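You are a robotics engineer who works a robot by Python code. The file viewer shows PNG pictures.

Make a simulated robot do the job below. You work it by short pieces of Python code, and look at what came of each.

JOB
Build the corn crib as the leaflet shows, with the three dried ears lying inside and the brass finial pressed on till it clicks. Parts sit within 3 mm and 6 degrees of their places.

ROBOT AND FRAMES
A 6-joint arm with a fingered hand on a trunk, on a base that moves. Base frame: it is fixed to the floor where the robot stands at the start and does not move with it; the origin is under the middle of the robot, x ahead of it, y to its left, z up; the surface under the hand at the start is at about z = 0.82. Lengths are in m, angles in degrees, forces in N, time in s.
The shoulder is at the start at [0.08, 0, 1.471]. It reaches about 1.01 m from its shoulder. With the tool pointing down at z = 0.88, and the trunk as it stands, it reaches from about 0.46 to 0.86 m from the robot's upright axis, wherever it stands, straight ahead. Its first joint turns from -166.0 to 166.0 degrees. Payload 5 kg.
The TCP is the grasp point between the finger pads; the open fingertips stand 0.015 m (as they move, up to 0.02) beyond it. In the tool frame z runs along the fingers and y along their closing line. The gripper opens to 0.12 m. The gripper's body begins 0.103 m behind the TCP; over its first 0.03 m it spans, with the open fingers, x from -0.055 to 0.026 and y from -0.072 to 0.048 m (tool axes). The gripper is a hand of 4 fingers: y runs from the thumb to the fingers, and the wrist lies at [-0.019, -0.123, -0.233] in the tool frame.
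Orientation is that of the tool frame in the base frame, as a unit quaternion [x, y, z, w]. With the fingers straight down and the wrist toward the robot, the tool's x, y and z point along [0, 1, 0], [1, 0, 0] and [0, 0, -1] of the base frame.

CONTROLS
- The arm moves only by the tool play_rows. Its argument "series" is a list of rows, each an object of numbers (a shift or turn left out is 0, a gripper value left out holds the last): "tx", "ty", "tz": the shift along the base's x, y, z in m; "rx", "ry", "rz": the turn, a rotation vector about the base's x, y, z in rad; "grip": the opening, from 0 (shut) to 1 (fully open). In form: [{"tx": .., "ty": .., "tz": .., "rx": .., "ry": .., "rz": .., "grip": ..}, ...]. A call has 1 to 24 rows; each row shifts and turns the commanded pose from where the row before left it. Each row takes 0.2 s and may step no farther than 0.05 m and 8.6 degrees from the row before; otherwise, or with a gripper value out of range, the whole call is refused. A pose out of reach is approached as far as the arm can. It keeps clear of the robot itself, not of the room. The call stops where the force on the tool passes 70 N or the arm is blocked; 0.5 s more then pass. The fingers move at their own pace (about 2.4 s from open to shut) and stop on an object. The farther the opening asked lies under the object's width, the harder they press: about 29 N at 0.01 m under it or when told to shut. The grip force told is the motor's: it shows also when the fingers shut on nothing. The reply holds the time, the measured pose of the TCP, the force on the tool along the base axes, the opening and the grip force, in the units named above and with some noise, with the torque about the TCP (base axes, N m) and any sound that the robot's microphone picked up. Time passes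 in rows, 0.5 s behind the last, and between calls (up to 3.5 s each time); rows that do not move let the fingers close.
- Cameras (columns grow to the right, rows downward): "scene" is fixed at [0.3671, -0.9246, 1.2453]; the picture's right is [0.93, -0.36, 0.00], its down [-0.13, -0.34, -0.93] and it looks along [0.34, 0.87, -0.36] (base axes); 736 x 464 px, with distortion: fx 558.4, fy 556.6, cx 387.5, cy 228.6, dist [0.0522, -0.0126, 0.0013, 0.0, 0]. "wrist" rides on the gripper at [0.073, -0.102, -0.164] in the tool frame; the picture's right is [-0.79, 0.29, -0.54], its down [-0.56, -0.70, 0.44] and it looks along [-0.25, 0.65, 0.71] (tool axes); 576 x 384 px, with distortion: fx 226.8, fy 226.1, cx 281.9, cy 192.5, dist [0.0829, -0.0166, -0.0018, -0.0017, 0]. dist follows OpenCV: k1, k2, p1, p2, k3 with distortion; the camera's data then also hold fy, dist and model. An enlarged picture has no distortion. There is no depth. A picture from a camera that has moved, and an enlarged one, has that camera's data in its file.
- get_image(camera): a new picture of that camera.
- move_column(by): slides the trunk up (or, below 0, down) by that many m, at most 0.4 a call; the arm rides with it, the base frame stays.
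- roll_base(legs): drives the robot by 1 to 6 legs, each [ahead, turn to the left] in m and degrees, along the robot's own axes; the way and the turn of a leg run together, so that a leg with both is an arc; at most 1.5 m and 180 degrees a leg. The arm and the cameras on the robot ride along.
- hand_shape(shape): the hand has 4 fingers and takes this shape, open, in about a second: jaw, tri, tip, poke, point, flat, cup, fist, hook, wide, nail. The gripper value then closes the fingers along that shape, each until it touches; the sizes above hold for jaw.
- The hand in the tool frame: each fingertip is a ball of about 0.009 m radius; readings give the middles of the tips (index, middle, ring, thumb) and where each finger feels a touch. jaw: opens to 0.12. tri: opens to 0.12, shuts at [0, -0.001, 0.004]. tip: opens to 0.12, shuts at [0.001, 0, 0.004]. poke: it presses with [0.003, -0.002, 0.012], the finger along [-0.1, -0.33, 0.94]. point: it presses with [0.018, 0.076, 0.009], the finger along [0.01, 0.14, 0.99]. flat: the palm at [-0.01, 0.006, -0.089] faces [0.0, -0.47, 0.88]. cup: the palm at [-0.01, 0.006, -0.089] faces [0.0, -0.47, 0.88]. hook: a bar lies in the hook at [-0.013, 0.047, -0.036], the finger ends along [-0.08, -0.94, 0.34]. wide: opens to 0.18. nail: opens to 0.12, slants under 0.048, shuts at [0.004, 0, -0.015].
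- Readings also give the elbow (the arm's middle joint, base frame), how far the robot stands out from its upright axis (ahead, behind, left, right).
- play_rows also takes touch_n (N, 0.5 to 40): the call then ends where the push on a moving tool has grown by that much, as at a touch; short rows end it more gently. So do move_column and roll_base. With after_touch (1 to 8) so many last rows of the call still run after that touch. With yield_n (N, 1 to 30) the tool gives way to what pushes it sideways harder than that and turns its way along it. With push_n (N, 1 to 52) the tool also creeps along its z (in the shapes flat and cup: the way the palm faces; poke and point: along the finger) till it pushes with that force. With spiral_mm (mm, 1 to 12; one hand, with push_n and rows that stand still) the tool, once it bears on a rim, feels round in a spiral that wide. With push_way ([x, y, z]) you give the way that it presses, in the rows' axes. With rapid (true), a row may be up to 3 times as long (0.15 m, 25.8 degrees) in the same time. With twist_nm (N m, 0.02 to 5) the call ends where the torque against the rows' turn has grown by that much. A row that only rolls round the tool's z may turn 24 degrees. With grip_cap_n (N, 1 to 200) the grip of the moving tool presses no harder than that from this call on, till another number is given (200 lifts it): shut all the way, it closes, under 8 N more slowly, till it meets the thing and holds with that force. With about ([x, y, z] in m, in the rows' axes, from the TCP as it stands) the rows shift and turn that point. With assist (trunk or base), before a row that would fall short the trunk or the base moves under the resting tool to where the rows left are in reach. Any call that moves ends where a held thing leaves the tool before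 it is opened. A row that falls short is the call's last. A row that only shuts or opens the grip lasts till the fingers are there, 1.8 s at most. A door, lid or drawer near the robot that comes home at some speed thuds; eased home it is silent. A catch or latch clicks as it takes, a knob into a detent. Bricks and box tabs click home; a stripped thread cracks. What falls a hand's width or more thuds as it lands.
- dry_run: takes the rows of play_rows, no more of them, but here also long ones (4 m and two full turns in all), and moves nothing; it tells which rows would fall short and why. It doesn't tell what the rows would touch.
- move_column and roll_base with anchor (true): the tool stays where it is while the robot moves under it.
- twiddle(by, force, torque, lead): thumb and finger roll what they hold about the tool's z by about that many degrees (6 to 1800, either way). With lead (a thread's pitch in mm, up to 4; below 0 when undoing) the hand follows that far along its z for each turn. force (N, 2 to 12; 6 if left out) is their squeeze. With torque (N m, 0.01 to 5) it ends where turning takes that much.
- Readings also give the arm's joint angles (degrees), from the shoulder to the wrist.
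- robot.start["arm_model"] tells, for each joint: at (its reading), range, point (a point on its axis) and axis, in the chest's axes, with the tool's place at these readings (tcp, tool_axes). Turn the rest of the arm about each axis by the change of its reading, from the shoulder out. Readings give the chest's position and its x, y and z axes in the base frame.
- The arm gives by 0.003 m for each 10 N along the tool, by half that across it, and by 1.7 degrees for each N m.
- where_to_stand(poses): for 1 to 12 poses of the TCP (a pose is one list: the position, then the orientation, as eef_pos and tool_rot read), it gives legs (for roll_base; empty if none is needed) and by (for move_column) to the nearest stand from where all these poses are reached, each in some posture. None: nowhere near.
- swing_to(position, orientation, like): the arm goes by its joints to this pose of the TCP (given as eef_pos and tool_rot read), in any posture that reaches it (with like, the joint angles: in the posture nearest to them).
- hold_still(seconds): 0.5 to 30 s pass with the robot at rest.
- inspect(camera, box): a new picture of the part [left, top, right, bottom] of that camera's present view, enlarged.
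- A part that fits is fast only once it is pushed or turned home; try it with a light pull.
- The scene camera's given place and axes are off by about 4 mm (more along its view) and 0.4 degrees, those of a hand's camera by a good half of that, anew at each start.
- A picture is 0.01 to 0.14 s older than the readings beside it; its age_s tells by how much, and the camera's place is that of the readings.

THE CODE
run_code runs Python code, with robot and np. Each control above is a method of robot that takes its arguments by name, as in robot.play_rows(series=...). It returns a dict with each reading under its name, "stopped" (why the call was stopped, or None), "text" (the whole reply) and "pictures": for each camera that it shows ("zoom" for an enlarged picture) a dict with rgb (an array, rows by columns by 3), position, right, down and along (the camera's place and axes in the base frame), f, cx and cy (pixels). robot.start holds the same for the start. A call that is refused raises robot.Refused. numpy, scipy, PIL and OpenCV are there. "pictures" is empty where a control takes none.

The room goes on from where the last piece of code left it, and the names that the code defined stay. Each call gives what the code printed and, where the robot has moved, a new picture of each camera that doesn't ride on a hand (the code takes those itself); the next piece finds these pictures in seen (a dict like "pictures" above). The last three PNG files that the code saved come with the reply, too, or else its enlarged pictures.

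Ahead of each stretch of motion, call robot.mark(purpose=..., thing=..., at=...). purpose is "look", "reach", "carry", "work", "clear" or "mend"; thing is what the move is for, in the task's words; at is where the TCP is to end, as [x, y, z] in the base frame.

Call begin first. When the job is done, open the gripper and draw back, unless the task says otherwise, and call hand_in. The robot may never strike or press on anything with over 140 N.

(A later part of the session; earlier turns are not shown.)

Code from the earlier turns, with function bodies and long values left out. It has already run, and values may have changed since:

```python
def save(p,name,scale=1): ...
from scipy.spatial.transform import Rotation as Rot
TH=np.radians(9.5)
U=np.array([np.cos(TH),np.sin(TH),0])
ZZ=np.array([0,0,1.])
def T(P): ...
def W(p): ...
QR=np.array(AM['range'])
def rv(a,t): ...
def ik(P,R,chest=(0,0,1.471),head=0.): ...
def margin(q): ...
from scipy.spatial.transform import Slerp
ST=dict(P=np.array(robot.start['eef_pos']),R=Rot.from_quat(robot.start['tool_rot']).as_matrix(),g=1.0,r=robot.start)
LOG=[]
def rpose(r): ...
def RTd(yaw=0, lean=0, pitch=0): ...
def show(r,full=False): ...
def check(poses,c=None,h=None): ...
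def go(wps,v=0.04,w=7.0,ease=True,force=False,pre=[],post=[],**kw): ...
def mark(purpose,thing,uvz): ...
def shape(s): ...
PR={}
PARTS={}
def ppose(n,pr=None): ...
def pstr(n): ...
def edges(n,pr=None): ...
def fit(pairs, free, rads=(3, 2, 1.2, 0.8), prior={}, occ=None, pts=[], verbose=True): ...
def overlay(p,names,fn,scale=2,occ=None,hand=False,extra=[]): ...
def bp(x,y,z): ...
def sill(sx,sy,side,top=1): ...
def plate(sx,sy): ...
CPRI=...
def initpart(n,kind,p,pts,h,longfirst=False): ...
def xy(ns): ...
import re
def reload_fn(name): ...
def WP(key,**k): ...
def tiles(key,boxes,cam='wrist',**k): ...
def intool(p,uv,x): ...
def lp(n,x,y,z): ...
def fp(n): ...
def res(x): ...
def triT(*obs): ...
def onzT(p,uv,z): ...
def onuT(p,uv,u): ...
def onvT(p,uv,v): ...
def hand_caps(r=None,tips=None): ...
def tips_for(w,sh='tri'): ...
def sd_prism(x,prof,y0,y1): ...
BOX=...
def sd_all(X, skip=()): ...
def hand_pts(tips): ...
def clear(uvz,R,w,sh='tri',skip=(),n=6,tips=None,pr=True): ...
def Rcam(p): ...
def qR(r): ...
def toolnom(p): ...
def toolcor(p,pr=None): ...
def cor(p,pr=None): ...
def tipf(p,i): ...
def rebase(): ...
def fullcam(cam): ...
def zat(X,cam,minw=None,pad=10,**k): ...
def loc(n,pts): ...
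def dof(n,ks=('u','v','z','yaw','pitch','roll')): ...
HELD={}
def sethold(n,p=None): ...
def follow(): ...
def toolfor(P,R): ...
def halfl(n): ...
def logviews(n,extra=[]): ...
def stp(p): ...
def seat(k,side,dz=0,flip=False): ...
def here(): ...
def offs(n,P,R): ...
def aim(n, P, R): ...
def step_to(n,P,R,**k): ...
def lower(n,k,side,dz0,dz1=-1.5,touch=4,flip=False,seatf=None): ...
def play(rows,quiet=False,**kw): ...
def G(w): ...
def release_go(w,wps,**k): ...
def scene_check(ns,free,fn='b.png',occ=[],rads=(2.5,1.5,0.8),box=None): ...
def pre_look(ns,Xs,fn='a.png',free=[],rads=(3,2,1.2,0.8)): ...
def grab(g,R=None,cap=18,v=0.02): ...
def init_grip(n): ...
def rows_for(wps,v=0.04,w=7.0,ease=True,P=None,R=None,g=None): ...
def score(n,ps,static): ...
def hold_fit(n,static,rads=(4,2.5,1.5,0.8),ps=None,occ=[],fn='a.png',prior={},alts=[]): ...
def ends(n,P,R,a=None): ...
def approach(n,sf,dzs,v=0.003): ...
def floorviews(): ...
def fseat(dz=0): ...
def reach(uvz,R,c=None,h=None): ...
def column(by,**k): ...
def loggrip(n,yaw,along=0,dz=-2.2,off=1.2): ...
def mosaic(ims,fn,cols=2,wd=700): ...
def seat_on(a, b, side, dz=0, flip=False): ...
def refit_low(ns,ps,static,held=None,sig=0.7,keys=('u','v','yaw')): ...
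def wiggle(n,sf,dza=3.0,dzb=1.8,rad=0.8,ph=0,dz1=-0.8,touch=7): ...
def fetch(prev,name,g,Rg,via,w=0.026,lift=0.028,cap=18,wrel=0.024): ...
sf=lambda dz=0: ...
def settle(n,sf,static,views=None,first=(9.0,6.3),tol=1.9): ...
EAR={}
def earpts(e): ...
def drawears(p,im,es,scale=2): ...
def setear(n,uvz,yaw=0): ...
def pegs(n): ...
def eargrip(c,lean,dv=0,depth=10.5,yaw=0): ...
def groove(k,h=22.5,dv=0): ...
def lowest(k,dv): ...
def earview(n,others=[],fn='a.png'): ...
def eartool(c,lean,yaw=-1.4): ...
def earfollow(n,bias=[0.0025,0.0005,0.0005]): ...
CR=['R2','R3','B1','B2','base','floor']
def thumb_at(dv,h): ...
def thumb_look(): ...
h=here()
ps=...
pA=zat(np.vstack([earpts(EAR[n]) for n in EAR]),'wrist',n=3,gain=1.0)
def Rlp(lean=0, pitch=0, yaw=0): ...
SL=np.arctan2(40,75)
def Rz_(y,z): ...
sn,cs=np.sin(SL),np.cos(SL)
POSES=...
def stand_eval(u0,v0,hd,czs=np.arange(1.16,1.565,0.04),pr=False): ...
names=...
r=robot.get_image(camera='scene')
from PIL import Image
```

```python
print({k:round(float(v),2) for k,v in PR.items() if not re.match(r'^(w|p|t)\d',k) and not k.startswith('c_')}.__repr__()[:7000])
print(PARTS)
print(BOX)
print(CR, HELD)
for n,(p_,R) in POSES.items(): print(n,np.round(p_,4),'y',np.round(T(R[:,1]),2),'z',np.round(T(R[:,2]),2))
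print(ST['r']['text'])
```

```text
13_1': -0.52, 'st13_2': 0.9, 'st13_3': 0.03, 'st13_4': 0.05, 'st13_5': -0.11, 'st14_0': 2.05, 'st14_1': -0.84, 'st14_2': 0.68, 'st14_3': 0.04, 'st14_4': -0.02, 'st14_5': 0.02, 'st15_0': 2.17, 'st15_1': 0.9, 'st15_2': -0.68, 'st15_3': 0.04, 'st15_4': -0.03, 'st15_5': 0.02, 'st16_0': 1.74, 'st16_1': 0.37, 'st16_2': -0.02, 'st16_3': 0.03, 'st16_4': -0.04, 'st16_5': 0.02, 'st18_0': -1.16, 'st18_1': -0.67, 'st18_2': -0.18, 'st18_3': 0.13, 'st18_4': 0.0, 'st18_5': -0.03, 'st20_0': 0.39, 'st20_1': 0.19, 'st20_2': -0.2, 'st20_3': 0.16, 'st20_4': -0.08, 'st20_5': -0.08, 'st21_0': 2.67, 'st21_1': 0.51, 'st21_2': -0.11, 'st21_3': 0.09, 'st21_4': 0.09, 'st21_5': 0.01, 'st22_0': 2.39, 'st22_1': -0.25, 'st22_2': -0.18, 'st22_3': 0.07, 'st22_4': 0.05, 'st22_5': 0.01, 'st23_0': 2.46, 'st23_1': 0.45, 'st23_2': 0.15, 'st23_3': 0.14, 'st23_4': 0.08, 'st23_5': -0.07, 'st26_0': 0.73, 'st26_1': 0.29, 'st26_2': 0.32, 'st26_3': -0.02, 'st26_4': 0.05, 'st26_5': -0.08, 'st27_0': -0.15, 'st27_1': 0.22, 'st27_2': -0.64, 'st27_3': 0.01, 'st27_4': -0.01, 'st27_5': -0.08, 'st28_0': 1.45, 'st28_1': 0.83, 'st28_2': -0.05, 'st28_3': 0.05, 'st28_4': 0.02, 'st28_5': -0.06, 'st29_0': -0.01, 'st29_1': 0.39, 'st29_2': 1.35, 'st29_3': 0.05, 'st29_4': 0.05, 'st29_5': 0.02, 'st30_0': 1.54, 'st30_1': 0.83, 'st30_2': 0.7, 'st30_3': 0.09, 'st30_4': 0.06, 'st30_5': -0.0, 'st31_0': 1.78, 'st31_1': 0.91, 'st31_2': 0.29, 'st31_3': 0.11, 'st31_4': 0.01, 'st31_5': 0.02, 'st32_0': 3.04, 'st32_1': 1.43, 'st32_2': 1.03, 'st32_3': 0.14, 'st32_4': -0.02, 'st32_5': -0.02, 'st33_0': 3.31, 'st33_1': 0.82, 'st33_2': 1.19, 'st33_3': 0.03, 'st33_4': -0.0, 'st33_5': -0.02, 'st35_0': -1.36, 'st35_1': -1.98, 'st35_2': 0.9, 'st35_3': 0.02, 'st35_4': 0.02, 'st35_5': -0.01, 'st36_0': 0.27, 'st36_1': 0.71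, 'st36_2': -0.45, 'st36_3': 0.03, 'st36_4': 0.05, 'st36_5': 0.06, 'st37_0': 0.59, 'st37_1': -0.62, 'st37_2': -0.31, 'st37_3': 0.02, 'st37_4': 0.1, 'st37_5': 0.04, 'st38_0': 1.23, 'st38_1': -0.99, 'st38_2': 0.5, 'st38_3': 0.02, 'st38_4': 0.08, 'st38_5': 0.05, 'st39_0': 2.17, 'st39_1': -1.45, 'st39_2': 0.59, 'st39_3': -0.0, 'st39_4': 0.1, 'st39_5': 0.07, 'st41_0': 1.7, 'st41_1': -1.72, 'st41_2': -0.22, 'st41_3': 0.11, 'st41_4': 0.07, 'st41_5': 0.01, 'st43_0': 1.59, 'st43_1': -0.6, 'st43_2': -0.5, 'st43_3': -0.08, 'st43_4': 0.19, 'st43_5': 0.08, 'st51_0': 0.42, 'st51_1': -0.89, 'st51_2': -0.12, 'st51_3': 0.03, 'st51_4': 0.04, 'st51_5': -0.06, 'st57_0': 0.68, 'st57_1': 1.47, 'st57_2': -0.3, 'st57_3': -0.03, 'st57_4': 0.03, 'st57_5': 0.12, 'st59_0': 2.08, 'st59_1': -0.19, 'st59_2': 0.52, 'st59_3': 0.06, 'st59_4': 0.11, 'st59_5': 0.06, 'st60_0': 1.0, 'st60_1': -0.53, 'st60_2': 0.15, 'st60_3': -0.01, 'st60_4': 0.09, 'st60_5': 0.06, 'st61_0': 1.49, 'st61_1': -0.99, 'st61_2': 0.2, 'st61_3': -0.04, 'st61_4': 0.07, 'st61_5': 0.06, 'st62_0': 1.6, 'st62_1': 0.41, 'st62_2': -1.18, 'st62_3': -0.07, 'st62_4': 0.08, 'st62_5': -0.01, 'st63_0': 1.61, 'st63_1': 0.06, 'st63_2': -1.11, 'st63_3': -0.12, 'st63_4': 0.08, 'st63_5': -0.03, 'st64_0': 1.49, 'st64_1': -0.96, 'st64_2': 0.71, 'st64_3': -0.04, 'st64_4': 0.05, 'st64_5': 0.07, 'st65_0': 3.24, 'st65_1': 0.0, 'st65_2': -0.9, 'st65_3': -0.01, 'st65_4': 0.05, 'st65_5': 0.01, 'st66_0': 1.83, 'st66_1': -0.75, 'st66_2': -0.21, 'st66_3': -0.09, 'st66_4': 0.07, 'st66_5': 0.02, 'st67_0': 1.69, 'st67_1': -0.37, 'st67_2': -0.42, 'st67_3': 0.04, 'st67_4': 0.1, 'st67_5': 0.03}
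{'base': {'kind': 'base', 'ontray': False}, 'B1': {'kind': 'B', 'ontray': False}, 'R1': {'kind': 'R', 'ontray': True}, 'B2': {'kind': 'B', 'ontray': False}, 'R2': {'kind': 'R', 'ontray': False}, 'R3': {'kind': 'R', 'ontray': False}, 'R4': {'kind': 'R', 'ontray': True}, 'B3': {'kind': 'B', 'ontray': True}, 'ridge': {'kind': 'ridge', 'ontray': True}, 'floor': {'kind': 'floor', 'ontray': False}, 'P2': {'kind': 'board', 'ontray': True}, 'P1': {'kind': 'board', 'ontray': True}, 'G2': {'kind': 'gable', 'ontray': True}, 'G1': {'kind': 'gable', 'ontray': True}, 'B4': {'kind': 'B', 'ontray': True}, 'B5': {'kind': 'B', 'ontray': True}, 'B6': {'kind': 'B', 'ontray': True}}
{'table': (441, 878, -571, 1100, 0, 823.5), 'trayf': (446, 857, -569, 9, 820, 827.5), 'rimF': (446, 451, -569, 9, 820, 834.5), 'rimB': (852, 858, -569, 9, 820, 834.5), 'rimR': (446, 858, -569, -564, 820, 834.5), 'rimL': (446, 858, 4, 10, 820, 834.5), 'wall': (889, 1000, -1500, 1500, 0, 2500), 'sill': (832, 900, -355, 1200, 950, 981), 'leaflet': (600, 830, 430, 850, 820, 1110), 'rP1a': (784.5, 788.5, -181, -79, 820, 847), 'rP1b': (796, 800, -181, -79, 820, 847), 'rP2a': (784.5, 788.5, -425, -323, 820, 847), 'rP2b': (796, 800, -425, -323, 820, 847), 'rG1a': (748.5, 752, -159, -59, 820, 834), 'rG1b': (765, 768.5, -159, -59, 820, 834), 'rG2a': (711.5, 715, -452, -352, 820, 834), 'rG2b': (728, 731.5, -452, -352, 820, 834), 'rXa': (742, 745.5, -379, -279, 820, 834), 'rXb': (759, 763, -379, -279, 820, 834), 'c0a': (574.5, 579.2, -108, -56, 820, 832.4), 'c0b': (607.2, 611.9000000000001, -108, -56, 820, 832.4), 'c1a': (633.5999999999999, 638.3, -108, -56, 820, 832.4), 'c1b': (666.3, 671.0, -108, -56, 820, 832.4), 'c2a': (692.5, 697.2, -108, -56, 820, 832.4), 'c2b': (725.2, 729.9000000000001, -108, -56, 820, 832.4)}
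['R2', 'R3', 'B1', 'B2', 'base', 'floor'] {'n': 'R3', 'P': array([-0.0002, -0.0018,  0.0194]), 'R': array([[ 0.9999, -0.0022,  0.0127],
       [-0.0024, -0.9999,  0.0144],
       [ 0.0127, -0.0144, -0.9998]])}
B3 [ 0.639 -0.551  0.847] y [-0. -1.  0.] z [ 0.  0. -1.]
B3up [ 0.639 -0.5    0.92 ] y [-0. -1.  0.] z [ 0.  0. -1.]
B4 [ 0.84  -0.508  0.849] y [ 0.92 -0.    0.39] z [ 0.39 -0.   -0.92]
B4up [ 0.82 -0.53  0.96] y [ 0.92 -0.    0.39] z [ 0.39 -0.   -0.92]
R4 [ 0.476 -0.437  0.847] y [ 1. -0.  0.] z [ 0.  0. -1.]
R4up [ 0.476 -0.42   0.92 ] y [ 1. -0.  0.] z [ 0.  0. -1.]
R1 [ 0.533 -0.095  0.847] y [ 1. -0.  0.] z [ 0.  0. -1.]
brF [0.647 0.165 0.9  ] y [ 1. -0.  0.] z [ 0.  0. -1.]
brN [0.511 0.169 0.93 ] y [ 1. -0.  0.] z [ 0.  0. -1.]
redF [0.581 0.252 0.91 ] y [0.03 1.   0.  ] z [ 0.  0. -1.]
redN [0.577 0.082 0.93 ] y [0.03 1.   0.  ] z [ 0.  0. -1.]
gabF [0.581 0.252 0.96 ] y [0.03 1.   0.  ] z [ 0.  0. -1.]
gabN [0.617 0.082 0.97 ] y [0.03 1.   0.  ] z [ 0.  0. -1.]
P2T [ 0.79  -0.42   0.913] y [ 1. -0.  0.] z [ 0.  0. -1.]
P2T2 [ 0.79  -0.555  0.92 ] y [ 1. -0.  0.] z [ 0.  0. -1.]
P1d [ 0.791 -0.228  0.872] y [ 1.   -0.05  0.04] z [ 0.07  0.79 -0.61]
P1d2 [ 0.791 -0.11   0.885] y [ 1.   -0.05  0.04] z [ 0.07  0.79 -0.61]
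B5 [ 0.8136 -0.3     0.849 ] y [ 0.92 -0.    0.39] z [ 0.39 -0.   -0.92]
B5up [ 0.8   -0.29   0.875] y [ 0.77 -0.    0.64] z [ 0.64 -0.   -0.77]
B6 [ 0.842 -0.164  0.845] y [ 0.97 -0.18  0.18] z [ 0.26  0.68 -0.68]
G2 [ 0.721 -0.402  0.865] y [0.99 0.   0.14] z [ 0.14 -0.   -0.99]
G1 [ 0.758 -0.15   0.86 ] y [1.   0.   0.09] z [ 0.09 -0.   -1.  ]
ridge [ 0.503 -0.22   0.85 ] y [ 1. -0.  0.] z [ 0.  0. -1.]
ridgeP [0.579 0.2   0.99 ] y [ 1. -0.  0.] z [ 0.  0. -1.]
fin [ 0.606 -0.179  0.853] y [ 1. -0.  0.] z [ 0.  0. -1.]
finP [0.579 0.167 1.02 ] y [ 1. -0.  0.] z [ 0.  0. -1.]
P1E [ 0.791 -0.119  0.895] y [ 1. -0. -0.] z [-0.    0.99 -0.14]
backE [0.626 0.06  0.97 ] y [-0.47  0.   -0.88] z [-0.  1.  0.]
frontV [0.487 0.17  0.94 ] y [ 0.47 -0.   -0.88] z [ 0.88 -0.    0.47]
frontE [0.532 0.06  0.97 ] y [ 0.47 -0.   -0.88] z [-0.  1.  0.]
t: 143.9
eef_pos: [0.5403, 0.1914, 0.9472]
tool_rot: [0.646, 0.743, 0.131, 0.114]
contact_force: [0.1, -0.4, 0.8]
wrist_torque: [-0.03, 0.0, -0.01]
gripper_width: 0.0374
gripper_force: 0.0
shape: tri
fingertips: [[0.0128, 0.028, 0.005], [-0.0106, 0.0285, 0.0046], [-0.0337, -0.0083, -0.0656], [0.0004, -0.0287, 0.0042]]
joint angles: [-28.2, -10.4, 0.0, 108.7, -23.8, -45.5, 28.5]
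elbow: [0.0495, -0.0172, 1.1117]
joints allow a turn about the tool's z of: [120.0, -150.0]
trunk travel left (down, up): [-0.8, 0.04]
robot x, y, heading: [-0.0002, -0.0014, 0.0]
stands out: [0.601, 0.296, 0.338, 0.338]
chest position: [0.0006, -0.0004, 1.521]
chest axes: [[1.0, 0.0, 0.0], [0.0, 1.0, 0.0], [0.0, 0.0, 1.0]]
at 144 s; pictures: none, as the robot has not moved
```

```python
print({k:round(float(v),2) for k,v in PR.items() if not k.startswith('st') and '.' not in k})
for n in PARTS: print(pstr(n))
print(CPRI if len(CPRI)<40 else list(CPRI.items())[:14])
print(QR)
```

```text
{'sc0': -3.79, 'sc1': 4.69, 'sc2': -0.79, 'sc3': -0.14, 'sc4': 0.24, 'sc5': 0.3, 'wc0': 0.14, 'wc1': 3.96, 'wc2': 0.75, 'wc3': 0.16, 'wc4': 0.32, 'wc5': -0.03, 'w': 11.59, 'h': 21.53, 'LB': 209.82, 'LR': 175.67, 'aB': 85.05, 'aR': 68.04, 'nw': 13.37, 'nd': 3.78, 'hs': 17.57, 'pl': 181.86, 'pw': 223.61, 'pt': 14.0, 'hr': 23.79, 'ndr': 6.0, 'gH': 54.03, 'ge': 14.03, 'gt': 13.01, 'gn': 9.93, 'bl': 219.92, 'bw': 92.22, 'bt': 5.75, 'fl': 155.4, 'fb': 5.86, 'fh': 15.61, 'fp': 37.98, 'fw': 8.02, 'fa': 58.09, 'fc': 15.92, 'fW': 122.01, 'ztray': 827.82, 'tl': 420.0, 'tw': 588.0, 'tt': 5.0, 'th': 7.0}
base u 578.96 v 167.38 z 837.73 yaw -1.47 pitch 0.00 roll 0.00
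B1 u 510.55 v 168.56 z 848.08 yaw 88.50 pitch -0.07 roll 0.00
R1 u 532.77 v -95.13 z 827.82 yaw 90.55 pitch 0.00 roll 0.00
B2 u 647.11 v 164.96 z 847.87 yaw 88.48 pitch -0.07 roll 0.00
R2 u 580.62 v 251.72 z 861.76 yaw -1.82 pitch -0.06 roll -0.38
R3 u 576.02 v 81.39 z 861.96 yaw -1.50 pitch -0.07 roll 0.03
R4 u 475.99 v -437.15 z 827.82 yaw 89.66 pitch 0.00 roll 0.00
B3 u 638.98 v -551.09 z 827.82 yaw -0.23 pitch 0.00 roll 0.00
ridge u 502.99 v -252.55 z 827.82 yaw 89.99 pitch 0.00 roll 0.00
floor u 578.61 v 167.52 z 837.73 yaw 89.13 pitch 0.00 roll 0.00
P2 u 790.23 v -375.70 z 873.31 yaw 89.79 pitch 0.00 roll -0.17
P1 u 791.33 v -131.67 z 873.48 yaw 89.68 pitch 0.00 roll -0.18
G2 u 720.74 v -402.30 z 827.82 yaw 89.79 pitch 0.00 roll 0.00
G1 u 758.09 v -109.53 z 827.82 yaw 89.78 pitch 0.00 roll 0.00
B4 u 839.97 v -447.30 z 827.82 yaw 89.41 pitch 0.00 roll 0.00
B5 u 813.60 v -310.56 z 827.82 yaw 90.00 pitch 0.00 roll 0.00
B6 u 842.08 v -164.35 z 827.82 yaw 89.78 pitch 0.00 roll 0.00
[('sc0', (0, 3)), ('sc1', (0, 3)), ('sc2', (0, 5)), ('sc3', (0, 0.35)), ('sc4', (0, 0.35)), ('sc5', (0, 0.35)), ('wc0', (0, 2)), ('wc1', (0, 2)), ('wc2', (0, 3)), ('wc3', (0, 0.2)), ('wc4', (0, 0.2)), ('wc5', (0, 0.2)), ('st0_0', (0, 0.8)), ('st0_1', (0, 0.8))]
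[[-164.  164.]
 [ -66.  124.]
 [   0.    0.]
 [   2.  147.]
 [-164.  164.]
 [-115.  115.]
 [-172.  172.]]
at 144 s; pictures: none, as the robot has not moved
```

```python
print([k for k in robot.start.keys()])
print(robot.start['text'][:2500])
def pl(n):
    p_,R=POSES[n]; return [float(x) for x in np.r_[W(p_),Rot.from_matrix(R).as_quat()]]
o=robot.where_to_stand(poses=[pl(n) for n in ['B3','B4','B4up','R4','brF','redF','gabF','P2T2','P1d','B5','B6','ridgeP']])
print(o['text'])
for u0,v0,hd in [(0.0,-0.2,0),(0.02,-0.2,0),(0.02,-0.16,-10),(0.03,-0.22,0)]:
    print(u0,v0,hd,stand_eval(u0,v0,hd)[0])
stand_eval(0.02,-0.2,0,pr=True);
```

```text
['stopped', 'text', 't', 'eef_pos', 'tool_rot', 'contact_force', 'wrist_torque', 'gripper_width', 'gripper_force', 'shape', 'fingertips', 'joint angles', 'elbow', 'trunk travel left (down, up)', 'robot x, y, heading', 'stands out', 'chest position', 'chest axes', 'pictures', 'arm_model']
t: 0.0
eef_pos: [0.5729, 0.4275, 1.0831]
tool_rot: [0.708, 0.706, 0.0, 0.0]
contact_force: [0.3, 0.5, 0.1]
wrist_torque: [-0.02, -0.02, 0.04]
gripper_width: 0.1195
gripper_force: 0.1
shape: jaw
fingertips: [[0.0082, 0.0675, 0.0042], [-0.0143, 0.0686, 0.0056], [-0.0355, 0.0686, 0.0005], [0.0, -0.0697, 0.0021]]
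joint angles: [-47.8, 32.7, 0.0, 93.1, -26.7, -98.0, 37.4]
elbow: [0.2508, 0.1872, 1.1474]
trunk travel left (down, up): [-0.75, 0.09]
robot x, y, heading: [-0.0002, -0.0014, 0.0]
stands out: [0.665, 0.296, 0.518, 0.338]
chest position: [-0.0011, -0.0013, 1.4714]
chest axes: [[1.0, 0.0, -0.0001], [0.0, 1.0, -0.0001], [0.0001, 0.0001, 1.0]]
legs: [[0.0, -56.3], [0.2704, 0.0], [0.0, 56.3]]
by: -0.2
0.0 -0.2 0 17.740758006897217
0.02 -0.2 0 14.892067233736004
0.02 -0.16 -10 15.762166055121886
0.03 -0.22 0 13.125438252200725
     B3 [ 3  7 11 16 21 26 31 36 42 31 13]
   B3up [-7 -4  0  4  8 13 17 22 27 33 39]
     B4 [ 50  54  52  47  40  32  20 -99 -99 -99 -99]
   B4up [ 37  41  45  49  54  52  47  41  32  19 -99]
     R4 [-7 -1  6 12 18 25 24 23 22 22 23]
   R4up [-19 -13  -7   0   7  13  20  24  22  21  20]
     R1 [-6  2 10 15 19 20 18 17 17 17 18]
    brF [ 5  9 14 19 24 29 34 40 46 50 42]
    brN [-11  -6  -2   3   9  14  20  25  31  36  35]
   redF [ 5  9 13 17 21 26 31 36 42 37 26]
   redN [-10  -7  -3   1   5   9  14  19  24  30  35]
   gabF [ 1  4  8 12 16 20 25 30 35 41 40]
   gabN [-10  -7  -4  -1   3   7  12  16  21  26  32]
    P2T [16 20 24 29 34 39 45 47 39 30 15]
   P2T2 [ 24  27  31  35  40  35  28  19 -99 -99 -99]
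    P1d [ 32  35  38  42  45  41  31  15 -99 -99 -99]
   P1d2 [ 35  39  43  47  51  52  46  36  22 -99 -99]
     B5 [ 44  50  50  48  47  46  46  47  40  26 -99]
   B5up [39 42 41 39 38 38 38 39 41 30  2]
     B6 [ 49  53  55  54  50  41  31  13 -99 -99 -99]
     G2 [19 24 29 34 40 45 45 45 45 46 37]
     G1 [18 23 28 34 40 46 45 45 45 46 38]
  ridge [-9  0  5  9 13 15 13 12 11 11 12]
 ridgeP [-8 -5 -1  3  8 13 18 23 28 33 39]
    fin [-1  6 13 20 26 29 27 26 25 25 26]
   finP [-13  -9  -6  -2   3   8  13  18  23  29  34]
    P1E [ 44  45  46  41  31  15 -99 -99 -99 -99 -99]
  backE [-8 -7 -5 -3 -1  2  5  8 12 17 18]
 frontV [31 33 31 30 29 29 30 31 34 35 13]
 frontE [ 7 11 16 20 25 25 23 22 22 22 23]
at 144 s; pictures: scene
```

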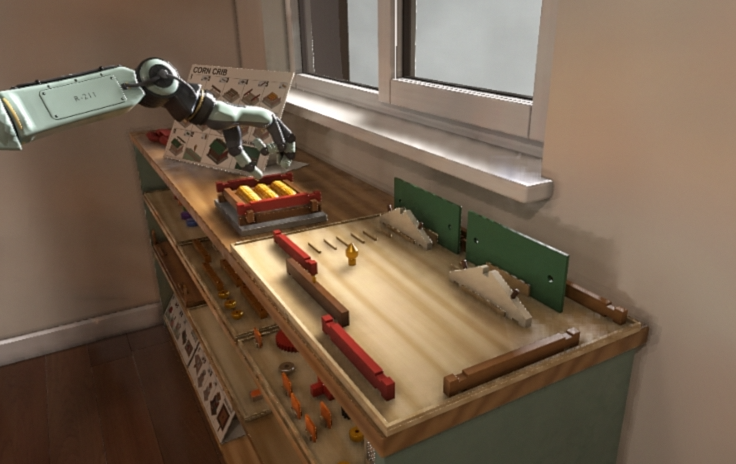

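```python
def simlegs(legs,x=0.,y=0.,h=-9.5):
    mx=0
    for d,t in legs:
        for i in range(100):
            h+=t/200; x+=d/100*np.cos(np.radians(h)); y+=d/100*np.sin(np.radians(h)); h+=t/200
            a=np.radians(h); mx=max(mx,x+0.3*abs(np.cos(a))+0.338*abs(np.sin(a)))
    return x,y,h,mx
legs=[[-0.13,-77.],[0.195,0.],[0.14,84.]]
e=simlegs(legs); print(e)
assert e[3]<0.42
def roll(legs,**k):
    b0=np.array(ST['r']['robot x, y, heading']); r=robot.roll_base(legs=legs,**k); ST['r']=r; LOG.append(r); b1=np.array(r['robot x, y, heading'])
    if not k.get('anchor'):
        Rz=rv(ZZ,np.radians(b1[2]-b0[2])); ST['P']=Rz@(ST['P']-[b0[0],b0[1],0])+[b1[0],b1[1],0]; ST['R']=Rz@ST['R']
    show(r); print('base',T([b1[0],b1[1],0]),b1[2],r['chest position']); return r
g3,R3g=loggrip('B3',-90); print(g3)
mark('reach','brown log',g3)
r=roll(legs)
if not r['stopped']:
    r=column(-0.11,anchor=True)
print(r['text'])
```

```text
(np.float64(0.022467047401865125), np.float64(-0.19470770504216667), -2.4999999999999165, np.float64(0.4123840283860777))
[ 0.639  -0.5523  0.8471]
t 153.8 uvz [ 0.5733 -0.0536  0.9471] err [1.6 2.4 1.8] [0.14 0.09 0.2 ] F [ 0.6 -0.   0.3] M [ 0.03 -0.01 -0.01] w 0.0374 gf 0.1 
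base [ 0.0175 -0.1988  0.    ] 4.5 [0.0513, -0.1948, 1.5208]
t 156.1 uvz [ 0.5726 -0.0549  0.9462] err [0.9 1.1 0.9] [-0.02  0.1   0.17] F [-0.2  0.1 -0.5] M [-0.   -0.01  0.  ] w 0.0374 gf 0.1 
[0.0502, -0.1947, 1.4114]
t: 156.1
eef_pos: [0.5738, 0.0404, 0.9462]
tool_rot: [0.615, 0.77, 0.135, 0.108]
contact_force: [-0.2, 0.1, -0.5]
wrist_torque: [0.0, -0.01, 0.0]
gripper_width: 0.0374
gripper_force: 0.1
shape: tri
fingertips: [[0.0128, 0.028, 0.005], [-0.0106, 0.0285, 0.0046], [-0.0337, -0.0083, -0.0656], [0.0004, -0.0287, 0.0042]]
joint angles: [-28.3, -7.3, 0.0, 124.6, -18.9, -63.4, 20.2]
elbow: [0.1199, -0.1931, 1.001]
trunk travel left (down, up): [-0.69, 0.15]
robot x, y, heading: [0.0501, -0.1932, 4.5]
stands out: [0.601, 0.296, 0.338, 0.338]
chest position: [0.0502, -0.1947, 1.4114]
chest axes: [[0.9967, 0.0818, -0.0001], [-0.0818, 0.9967, 0.0], [0.0001, 0.0, 1.0]]
at 156 s; pictures: scene
```

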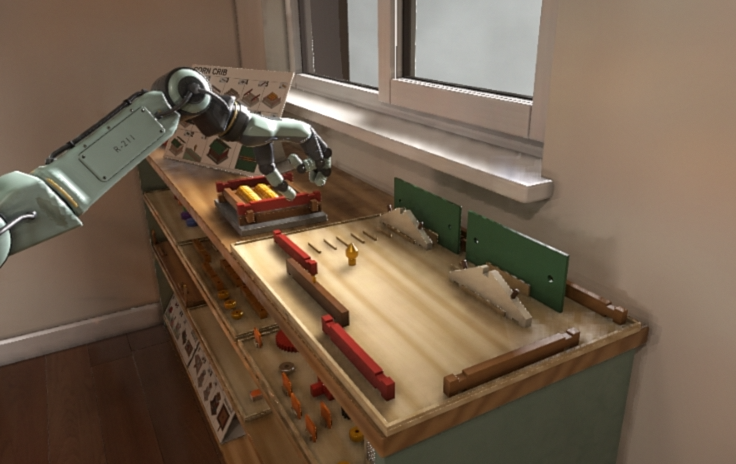

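```python
r=ST['r']; P,R=rpose(r); t=np.array(r['fingertips']); X=P+t[[0,1,3]]@R.T
p1=zat(X,'scene',pad=14); p2=zat(X,'wrist',pad=30)
save(p1,'a.png',1); save(p2,'b.png',1)
for c in hand_caps(tips=tips_for(0.0116)): print(np.round(c[0]*1000,1),np.round(c[1]*1000,1),c[2])
for lean in (0,4,8):
  for dz in (-1,0,1):
    Rg=RTd(-90.2,lean); g=T(loc('B3',[0,0,PR['h']+dz])[0])
    print(lean,dz,end=' '); clear(g,Rg,0.0116,skip=('B3',),n=3)
```

```text
[ 11.5  36.  -90. ] [ 11.2  44.3 -36.6] 0.0105
[ 11.2  44.3 -36.6] [11.1 28.8 -8.1] 0.01
[11.1 28.8 -8.1] [11.  14.3  5. ] 0.0092
[-11.5  40.  -93. ] [-11.5  51.5 -37.1] 0.0105
[-11.5  51.5 -37.1] [-11.5  32.3  -7.1] 0.01
[-11.5  32.3  -7.1] [-11.5  15.3   4.5] 0.0092
[-34.  35. -95.] [-33.5  29.7 -38.4] 0.0105
[-33.5  29.7 -38.4] [-33.2  -5.8 -44.1] 0.01
[-33.2  -5.8 -44.1] [-33.3  -7.8 -64.5] 0.0092
[   0.  -38. -112.] [  0.  -37.8 -75.2] 0.0175
[  0.  -37.8 -75.2] [  0.  -38.8 -59.2] 0.014
[  0.  -38.8 -59.2] [  0.  -30.1 -18.2] 0.012
[  0.  -30.1 -18.2] [  0.  -14.8   3.5] 0.01
[ 11.  33. -93.] [   5.8  -52.  -138. ] 0.0165
[-15.  33. -93.] [ -15.  -52. -138.] 0.0165
[-42.  33. -93.] [ -36.6  -52.  -138. ] 0.0165
[ -19.  -72. -165.] [ -19. -123. -233.] 0.042
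0 -1 [ 639.  -551.1  848.3] [(-0.4, 'rimR', 'i3'), (6.6, 'trayf', 'i3'), (10.6, 'table', 'i3')]
0 0 [ 639.  -551.1  849.3] [(0.6, 'rimR', 'i3'), (7.6, 'trayf', 'i3'), (11.6, 'table', 'i3')]
0 1 [ 639.  -551.1  850.3] [(1.6, 'rimR', 'i3'), (8.6, 'trayf', 'i3'), (12.6, 'table', 'i3')]
4 -1 [ 639.  -551.1  848.3] [(0.7, 'rimR', 'i3'), (6.3, 'trayf', 't3'), (10.3, 'table', 't3')]
4 0 [ 639.  -551.1  849.3] [(1.7, 'rimR', 'i3'), (7.3, 'trayf', 't3'), (11.3, 'table', 't3')]
4 1 [ 639.  -551.1  850.3] [(2.7, 'rimR', 'i3'), (8.3, 'trayf', 't3'), (12.3, 'table', 't3')]
8 -1 [ 639.  -551.1  848.3] [(1.7, 'rimR', 'i3'), (5.3, 'trayf', 't3'), (9.3, 'table', 't3')]
8 0 [ 639.  -551.1  849.3] [(2.7, 'rimR', 'i3'), (6.3, 'trayf', 't3'), (10.3, 'table', 't3')]
8 1 [ 639.  -551.1  850.3] [(3.7, 'rimR', 'i3'), (7.3, 'trayf', 't3'), (11.3, 'table', 't3')]
at 156 s; pictures: a.png, b.png
```

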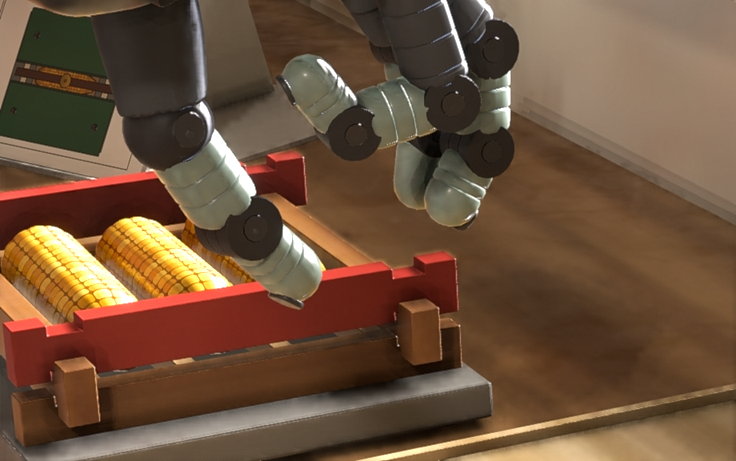

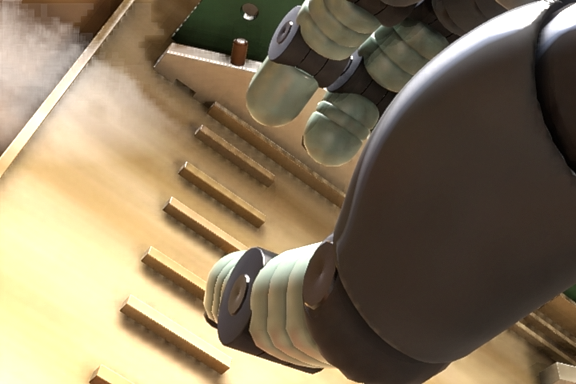

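```python
Rg=RTd(-90.2,6); g=T(loc('B3',[0,0,PR['h']+0.8])[0])+[0,-0.0005,0]
mark('reach','brown log',g)
r=go([([0.61,-0.30,0.945],RTd(-50,11),0.032),(g+[0,0.03,0.055],Rg,0.026,0.04),(g+[0,0,0.016],Rg,None,0.025)],v=0.045,w=7.5)
ps=pre_look(['B3','B4','R4','G2','P2'],[loc('B3',[[55,0,0],[105,0,22]]),loc('B3',[[-105,0,0],[-55,0,22]]),loc('B3',[[-50,-20,0],[50,10,22]]),loc('B4',[[-105,0,0],[-40,0,22]])])
```

```text
t 159.9 uvz [ 0.64   -0.5511  0.8677] err [1.  0.5 1.6] [0.13 0.02 0.12] F [ 0.2  1.  -1.1] M [-0.   -0.03 -0.01] w 0.026 gf 0.0 
fit n=551 med|res| 0.13 mm 
   stop [-1.03  0.89  0.09  0.07 -0.12 -0.05] true-cmd [0.02 1.38 1.65] [ 0.16 -0.09  0.01]
at 160 s; pictures: scene, a.png
```

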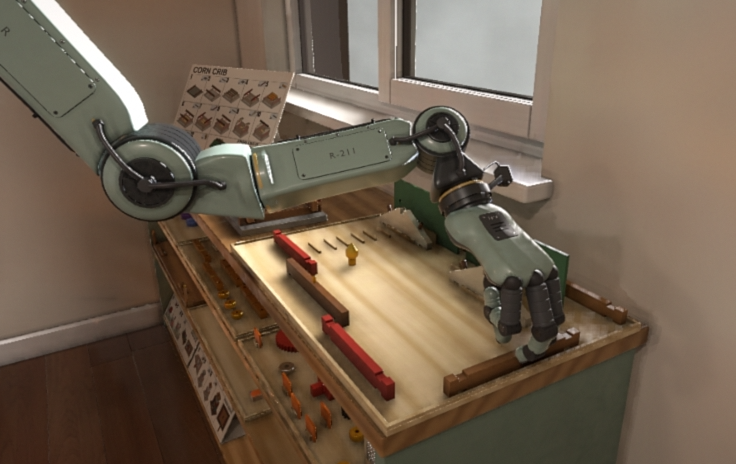

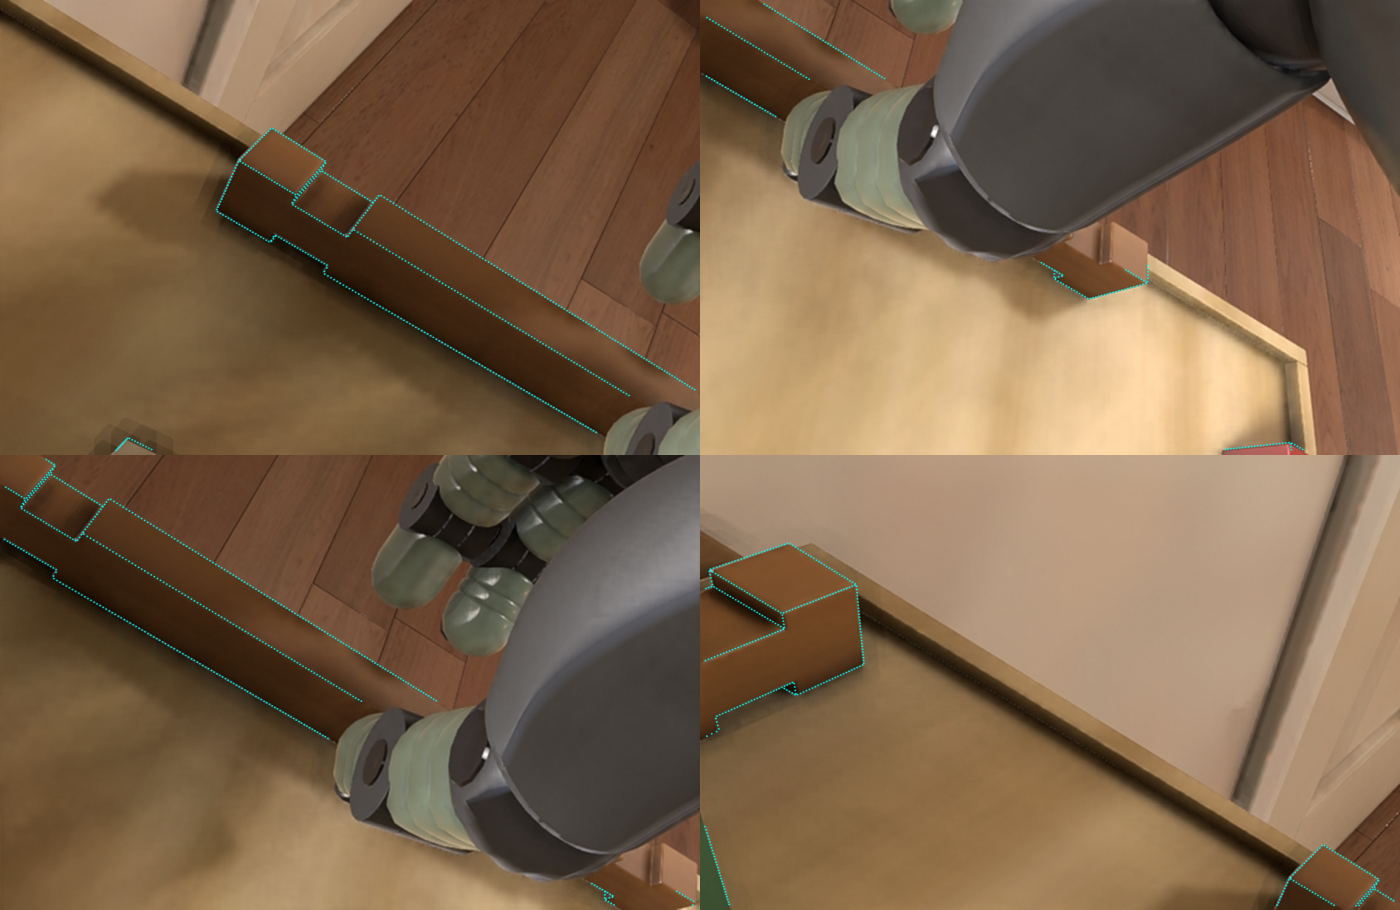

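```python
b=np.array([0,1.4,1.65])/1000
r=go([(g-b+[0,0,0.005],Rg,None,0.01),(g-b,Rg,None,0.005)],post=[dict(grip=0.0),{},{}],grip_cap_n=18)
print(r['fingertips'])
init_grip('B3'); PARTS['B3']['ontray']=False
ps=hold_fit('B3',['B4','R4','G2'])
P,R=rpose(r); t=np.array(r['fingertips']); save(zat(P+t[[0,1,3]]@R.T,'scene',pad=14),'b.png',1)
```

```text
t 162.8 uvz [ 0.6397 -0.5511  0.8491] err [0.7 1.8 0.6] [0.13 0.02 0.12] F [ 0.1 -0.1  0.1] M [-0.01  0.03 -0.03] w 0.0051 gf 17.5 
    touch: [[0.0115, 0.0062, 0.0037], [-0.0112, 0.0053, 0.0037], -, [0.0002, -0.007, 0.0037]]
[[0.0117, 0.0122, 0.0036], [-0.0112, 0.0119, 0.0054], [-0.034, -0.0065, -0.0744], [0.0007, -0.0131, 0.0035]]
pushed 1.7
Traceback (most recent call last):
  File "code92", line 5, in <module>
    ps=hold_fit('B3',['B4','R4','G2'])
  File "code38", line 32, in hold_fit
    fit([(p,static) for p in wp],sk,rads=(3,1.8,1.0),prior={k:CPRI[k] for k in sk},occ=[n]+occ,verbose=False)
    ~~~^^^^^^^^^^^^^^^^^^^^^^^^^^^^^^^^^^^^^^^^^^^^^^^^^^^^^^^^^^^^^^^^^^^^^^^^^^^^^^^^^^^^^^^^^^^^^^^^^^^^^^
ValueError: need at least one array to concatenate
at 163 s; pictures: scene, 829_zoom.png, 830_zoom.png, 831_zoom.png
```

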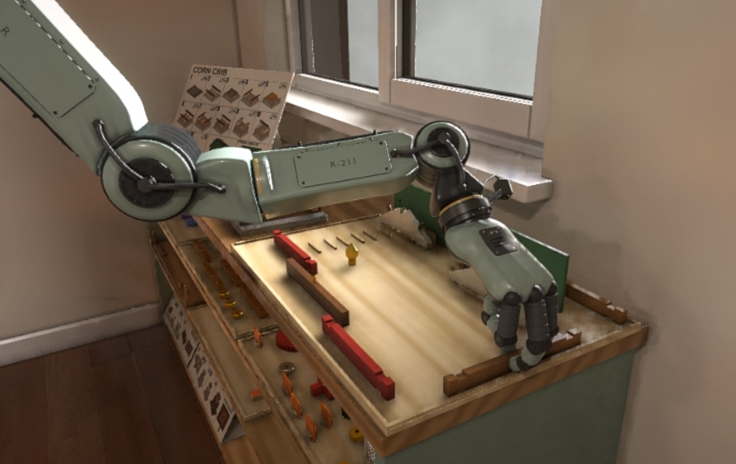

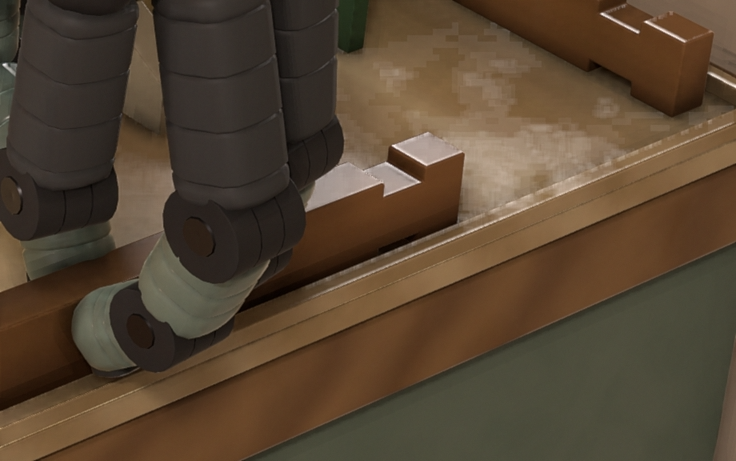

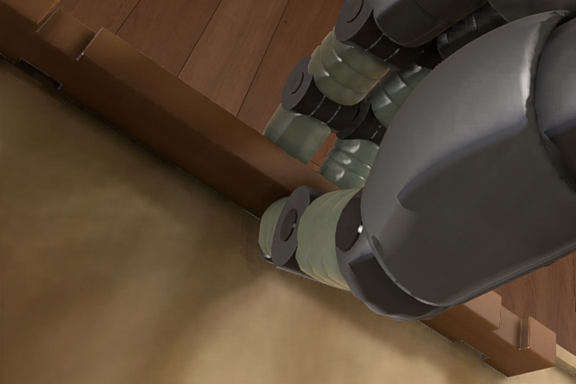

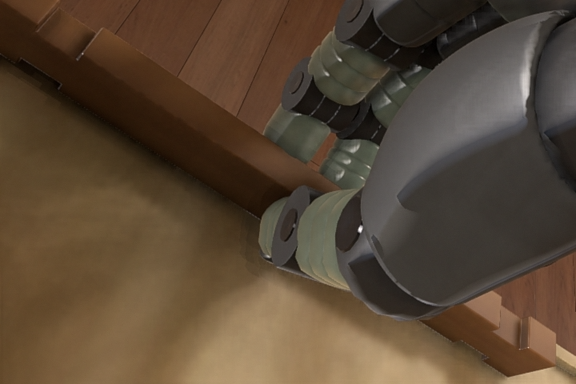

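```python
ps=hold_fit('B3',[],fn='b.png')
sf=lambda dz=0: seat_on('R3','R2',1,dz)
Ps,Rs=sf(); print(T(Ps),T(Rs[:,0])); tp,tR=toolfor(*sf(0)); print(tp,T(tR[:,1]),reach(tp,tR))
clear(tp,tR,0.024,skip=('B3',));
```

```text
score (np.float64(0.93), np.float64(0.77)) B3 u 639.04 v -552.45 z 828.09 yaw -1.06 pitch -0.17 roll -1.51 | stop [-0.3 -0.4  0.2 -0.  -0.  -0. ] true-cmd [0.4 1.4 0.8]
in hand [-0.4122 -1.2815 21.1695] [-175.64   -0.      0.89]
[0.6463 0.1646 0.8759] [0.027  0.9996 0.    ]
[0.646  0.1651 0.8971] [ 0.997  -0.0114  0.076 ] (39, [-46, 25, 82, -27, -75, 41])
[646.  165.1 897.1] [(5.1, 'E1', 't3'), (17.7, 'B2', 't3'), (29.2, 'floor', 't3'), (29.3, 'E2', 't3'), (44.3, 'base', 't3'), (58.5, 'table', 't3')]
at 163 s; pictures: b.png
```

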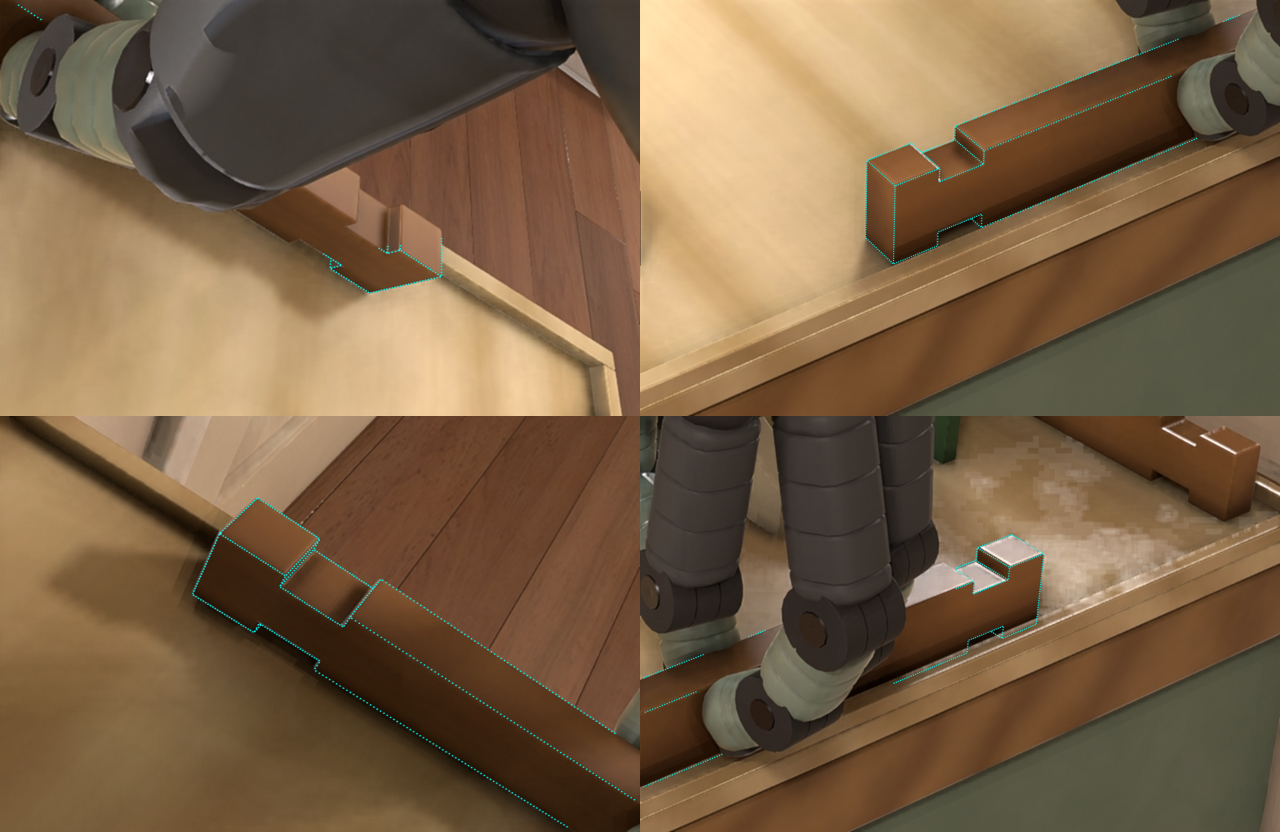

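```python
def part_pts(n,step=0.004):
    A,B=edges(n); P,R=ppose(n); X=np.vstack([a+np.outer(np.linspace(0,1,max(2,int(np.linalg.norm(b-a)/step))),b-a) for a,b in zip(A,B)]); return (X-P)@R
def pathclear(wps,held=None,w=None,sh='tri',skip=(),v=0.01,wd=2.,thr=12,P=None,R=None):
    rows,poses=rows_for([tuple(x[:3]) for x in wps],v,wd,False,P=P,R=R); mh={}; mp={}; xl=part_pts(held)@HELD['R'].T+HELD['P'] if held else None
    sk=tuple(skip)+((held,held+'pegs') if held else ())
    for P,R,gv in poses:
        for d,k,nm in clear(T(P),R,w if w is not None else gv*0.12,sh,sk,pr=False):
            if d<mh.get(k,(thr,))[0]: mh[k]=(d,nm,np.round(T(P)*1000).astype(int).tolist())
        if held:
            for k,d in sd_all(P+xl@R.T,sk).items():
                if d.min()<mp.get(k,(thr,))[0]: mp[k]=(round(float(d.min()),1),np.round(T(P)*1000).astype(int).tolist())
    print('hand',mh); 
    if held: print('part',mp)
    print('reach',check(poses).min())
bias=np.array([1.5,1.5,0.5])/1000
tp,tR=toolfor(*sf(12)); tp=tp-bias; h=here()
Rm=Slerp([0,1],Rot.from_matrix([ST['R'],tR]))
wps=[(h+[0,0.001,0.015],None,None,0.015),(h+[-0.004,0.015,0.075],None,None,0.035),([0.62,-0.40,0.945],Rm(0.2).as_matrix()),([0.635,-0.02,0.95],Rm(0.92).as_matrix()),(tp+[0,-0.03,0.03],tR,None,0.04),(tp,tR,None,0.02)]
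pathclear(wps,'B3',0.008)
mark('carry','brown log',toolfor(*sf(0))[0])
r=go(wps,v=0.045,w=7.5); follow()
ps=hold_fit('B3',CR); refit_low(['R2','R3'],ps,['B1','B2','base','floor'],'B3'); e=ends('B3',*sf())
```

```text
hand {'rimR': (11.0, 'i3', [639, -552, 858])}
part {'trayf': (9.4, [639, -552, 858]), 'rimR': (4.2, [639, -552, 858]), 'R2': (4.1, [644, 164, 909]), 'R3': (3.8, [644, 164, 909])}
reach 18
t 167.6 uvz [0.6461 0.1646 0.9106] err [1.6 1.  2. ] [-0.05 -0.11  0.17] F [-0.6  0.2 -0.6] M [-0.06 -0.02 -0.03] w 0.005 gf 18.4 
    touch: [[0.0122, 0.006, 0.0042], [-0.011, 0.006, 0.0052], -, [-0.0002, -0.0062, 0.004]]
score (np.float64(0.95), np.float64(0.87)) B3 u 648.76 v 164.89 z 889.70 yaw 88.95 pitch -1.26 roll 0.94 | stop [ 2.4 -0.   0.1  0.1  0.  -0. ] true-cmd [4.1 1.  2.1]
in hand [ 0.3128 -1.4132 20.9675] [-174.7     1.24    0.61]
   R2 u 580.55 v 251.69 z 861.76 yaw -1.95 pitch -0.06 roll -0.38
   R3 u 575.63 v 81.08 z 861.96 yaw -1.24 pitch -0.07 roll 0.03
ends off [ 3.5   0.22 11.96] [ 1.75  0.22 15.71] roll 0.9
at 168 s; pictures: scene, a.png
```

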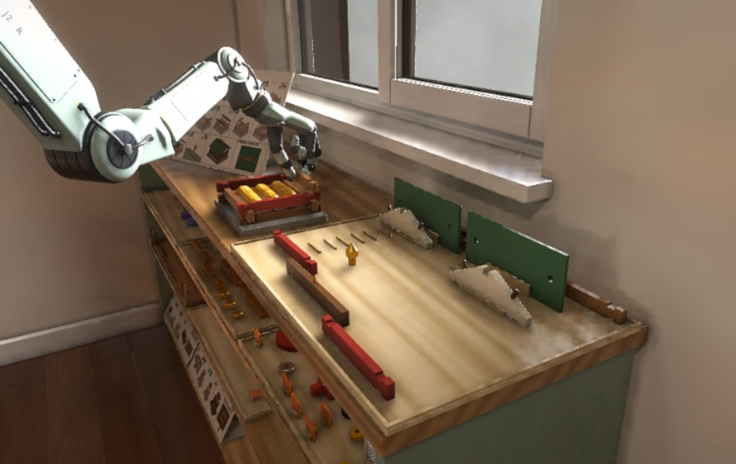

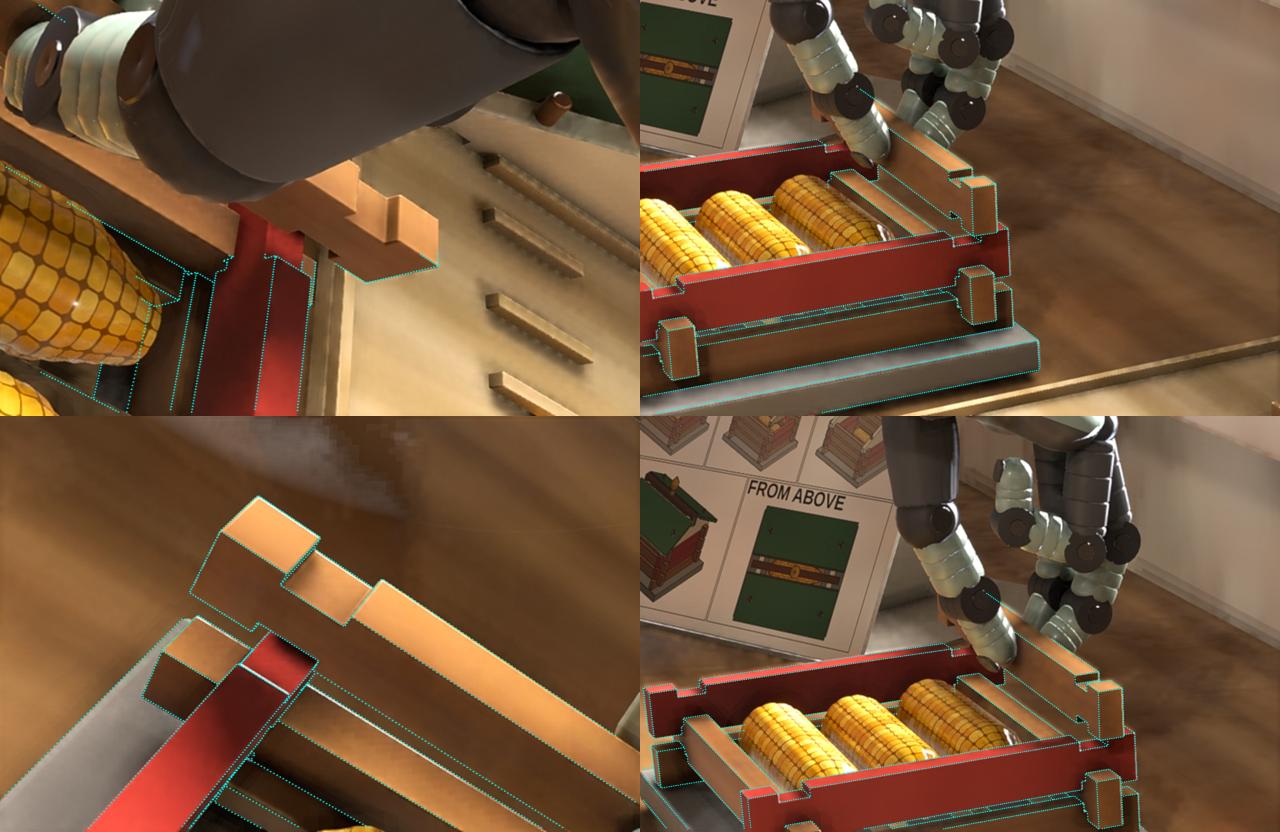

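```python
approach('B3',sf,(9.0,6.0)); ps=hold_fit('B3',CR,rads=(3,2,1.2,0.8),fn=None); e=ends('B3',*sf())
def drop_in(n,sf,rad=0.6,touch=6,ph=0,dz1=-0.8,dzs=(4.6,3.6,3.1,2.7,2.3,1.8)):
    P,R=ST['P'],ST['R']; rows=[]; wps=[]
    for i,dz in enumerate(dzs):
        Ps,Rs=sf(dz); a=ph+i*2*np.pi/4; wps.append(aim(n,Ps+W([np.cos(a),np.sin(a),0])*rad/1000*(0<i<len(dzs)-1),Rs))
    wps+=[aim(n,*sf(0.6)),aim(n,*sf(dz1))]
    for a in wps:
        rr,_=rows_for([a],v=0.01,ease=False,P=P,R=R); rows+=rr; P,R=W(a[0]),a[1]
    r=play(rows,touch_n=touch); follow(); return r
if abs(e[:,:2]).max()<1.8:
    drop_in('B3',sf); ps=hold_fit('B3',CR,rads=(2.5,1.5,0.8),alts=[sf()]); e=ends('B3',*sf())
```

```text
t 168.4 uvz [0.6434 0.165  0.9015] err [1.8 1.1 0.8] [-0.18  0.17  0.15] F [ 0.7 -0.4 -1.3] M [-0.02 -0.01  0.02] w 0.005 gf 18.1 
    touch: [[0.0121, 0.0061, 0.0039], [-0.012, 0.0058, 0.006], -, [-0.0001, -0.0064, 0.0044]]
score (np.float64(0.96), np.float64(0.91)) B3 u 645.02 v 164.07 z 881.59 yaw 88.44 pitch 0.20 roll -0.17 | stop [ 1.  -0.6  1.2  0.1  0.   0.1] true-cmd [2.8 0.5 1.9]
in hand [ 0.2628 -1.2149 21.0557] [-175.06    1.17    0.65]
ends off [-0.92 -0.48  5.98] [-1.2  -0.47  5.39] roll -0.2
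t 170.6 uvz [0.6438 0.1653 0.9008] err [0.5 1.1 3.4] [-0.38  0.01  0.25] F [-0.  -0.1  0.6] M [ 0.03 -0.   -0.01] w 0.0054 gf 17.6 STOP:stopped in row 8: the force on the tool changed by as much as was asked; the commanded pose now lies on the row's line, as far along as the tool got
    touch: [[0.0111, 0.006, 0.0037], [-0.0111, 0.0056, 0.0046], -, [0.0001, -0.0056, 0.0042]]
score (np.float64(0.96), np.float64(0.89)) B3 u 646.27 v 164.79 z 880.14 yaw 87.54 pitch -0.04 roll -0.05 | stop [ 1.7  0.   0.4  0.1 -0.   0.1] true-cmd [2.2 1.1 3.9]
in hand [-0.0248 -1.0966 21.0845] [-174.94    1.23    1.59]
ends off [-1.01  0.29  4.17] [1.39 0.2  4.3 ] roll -0.1
at 171 s; pictures: scene, a.png
```

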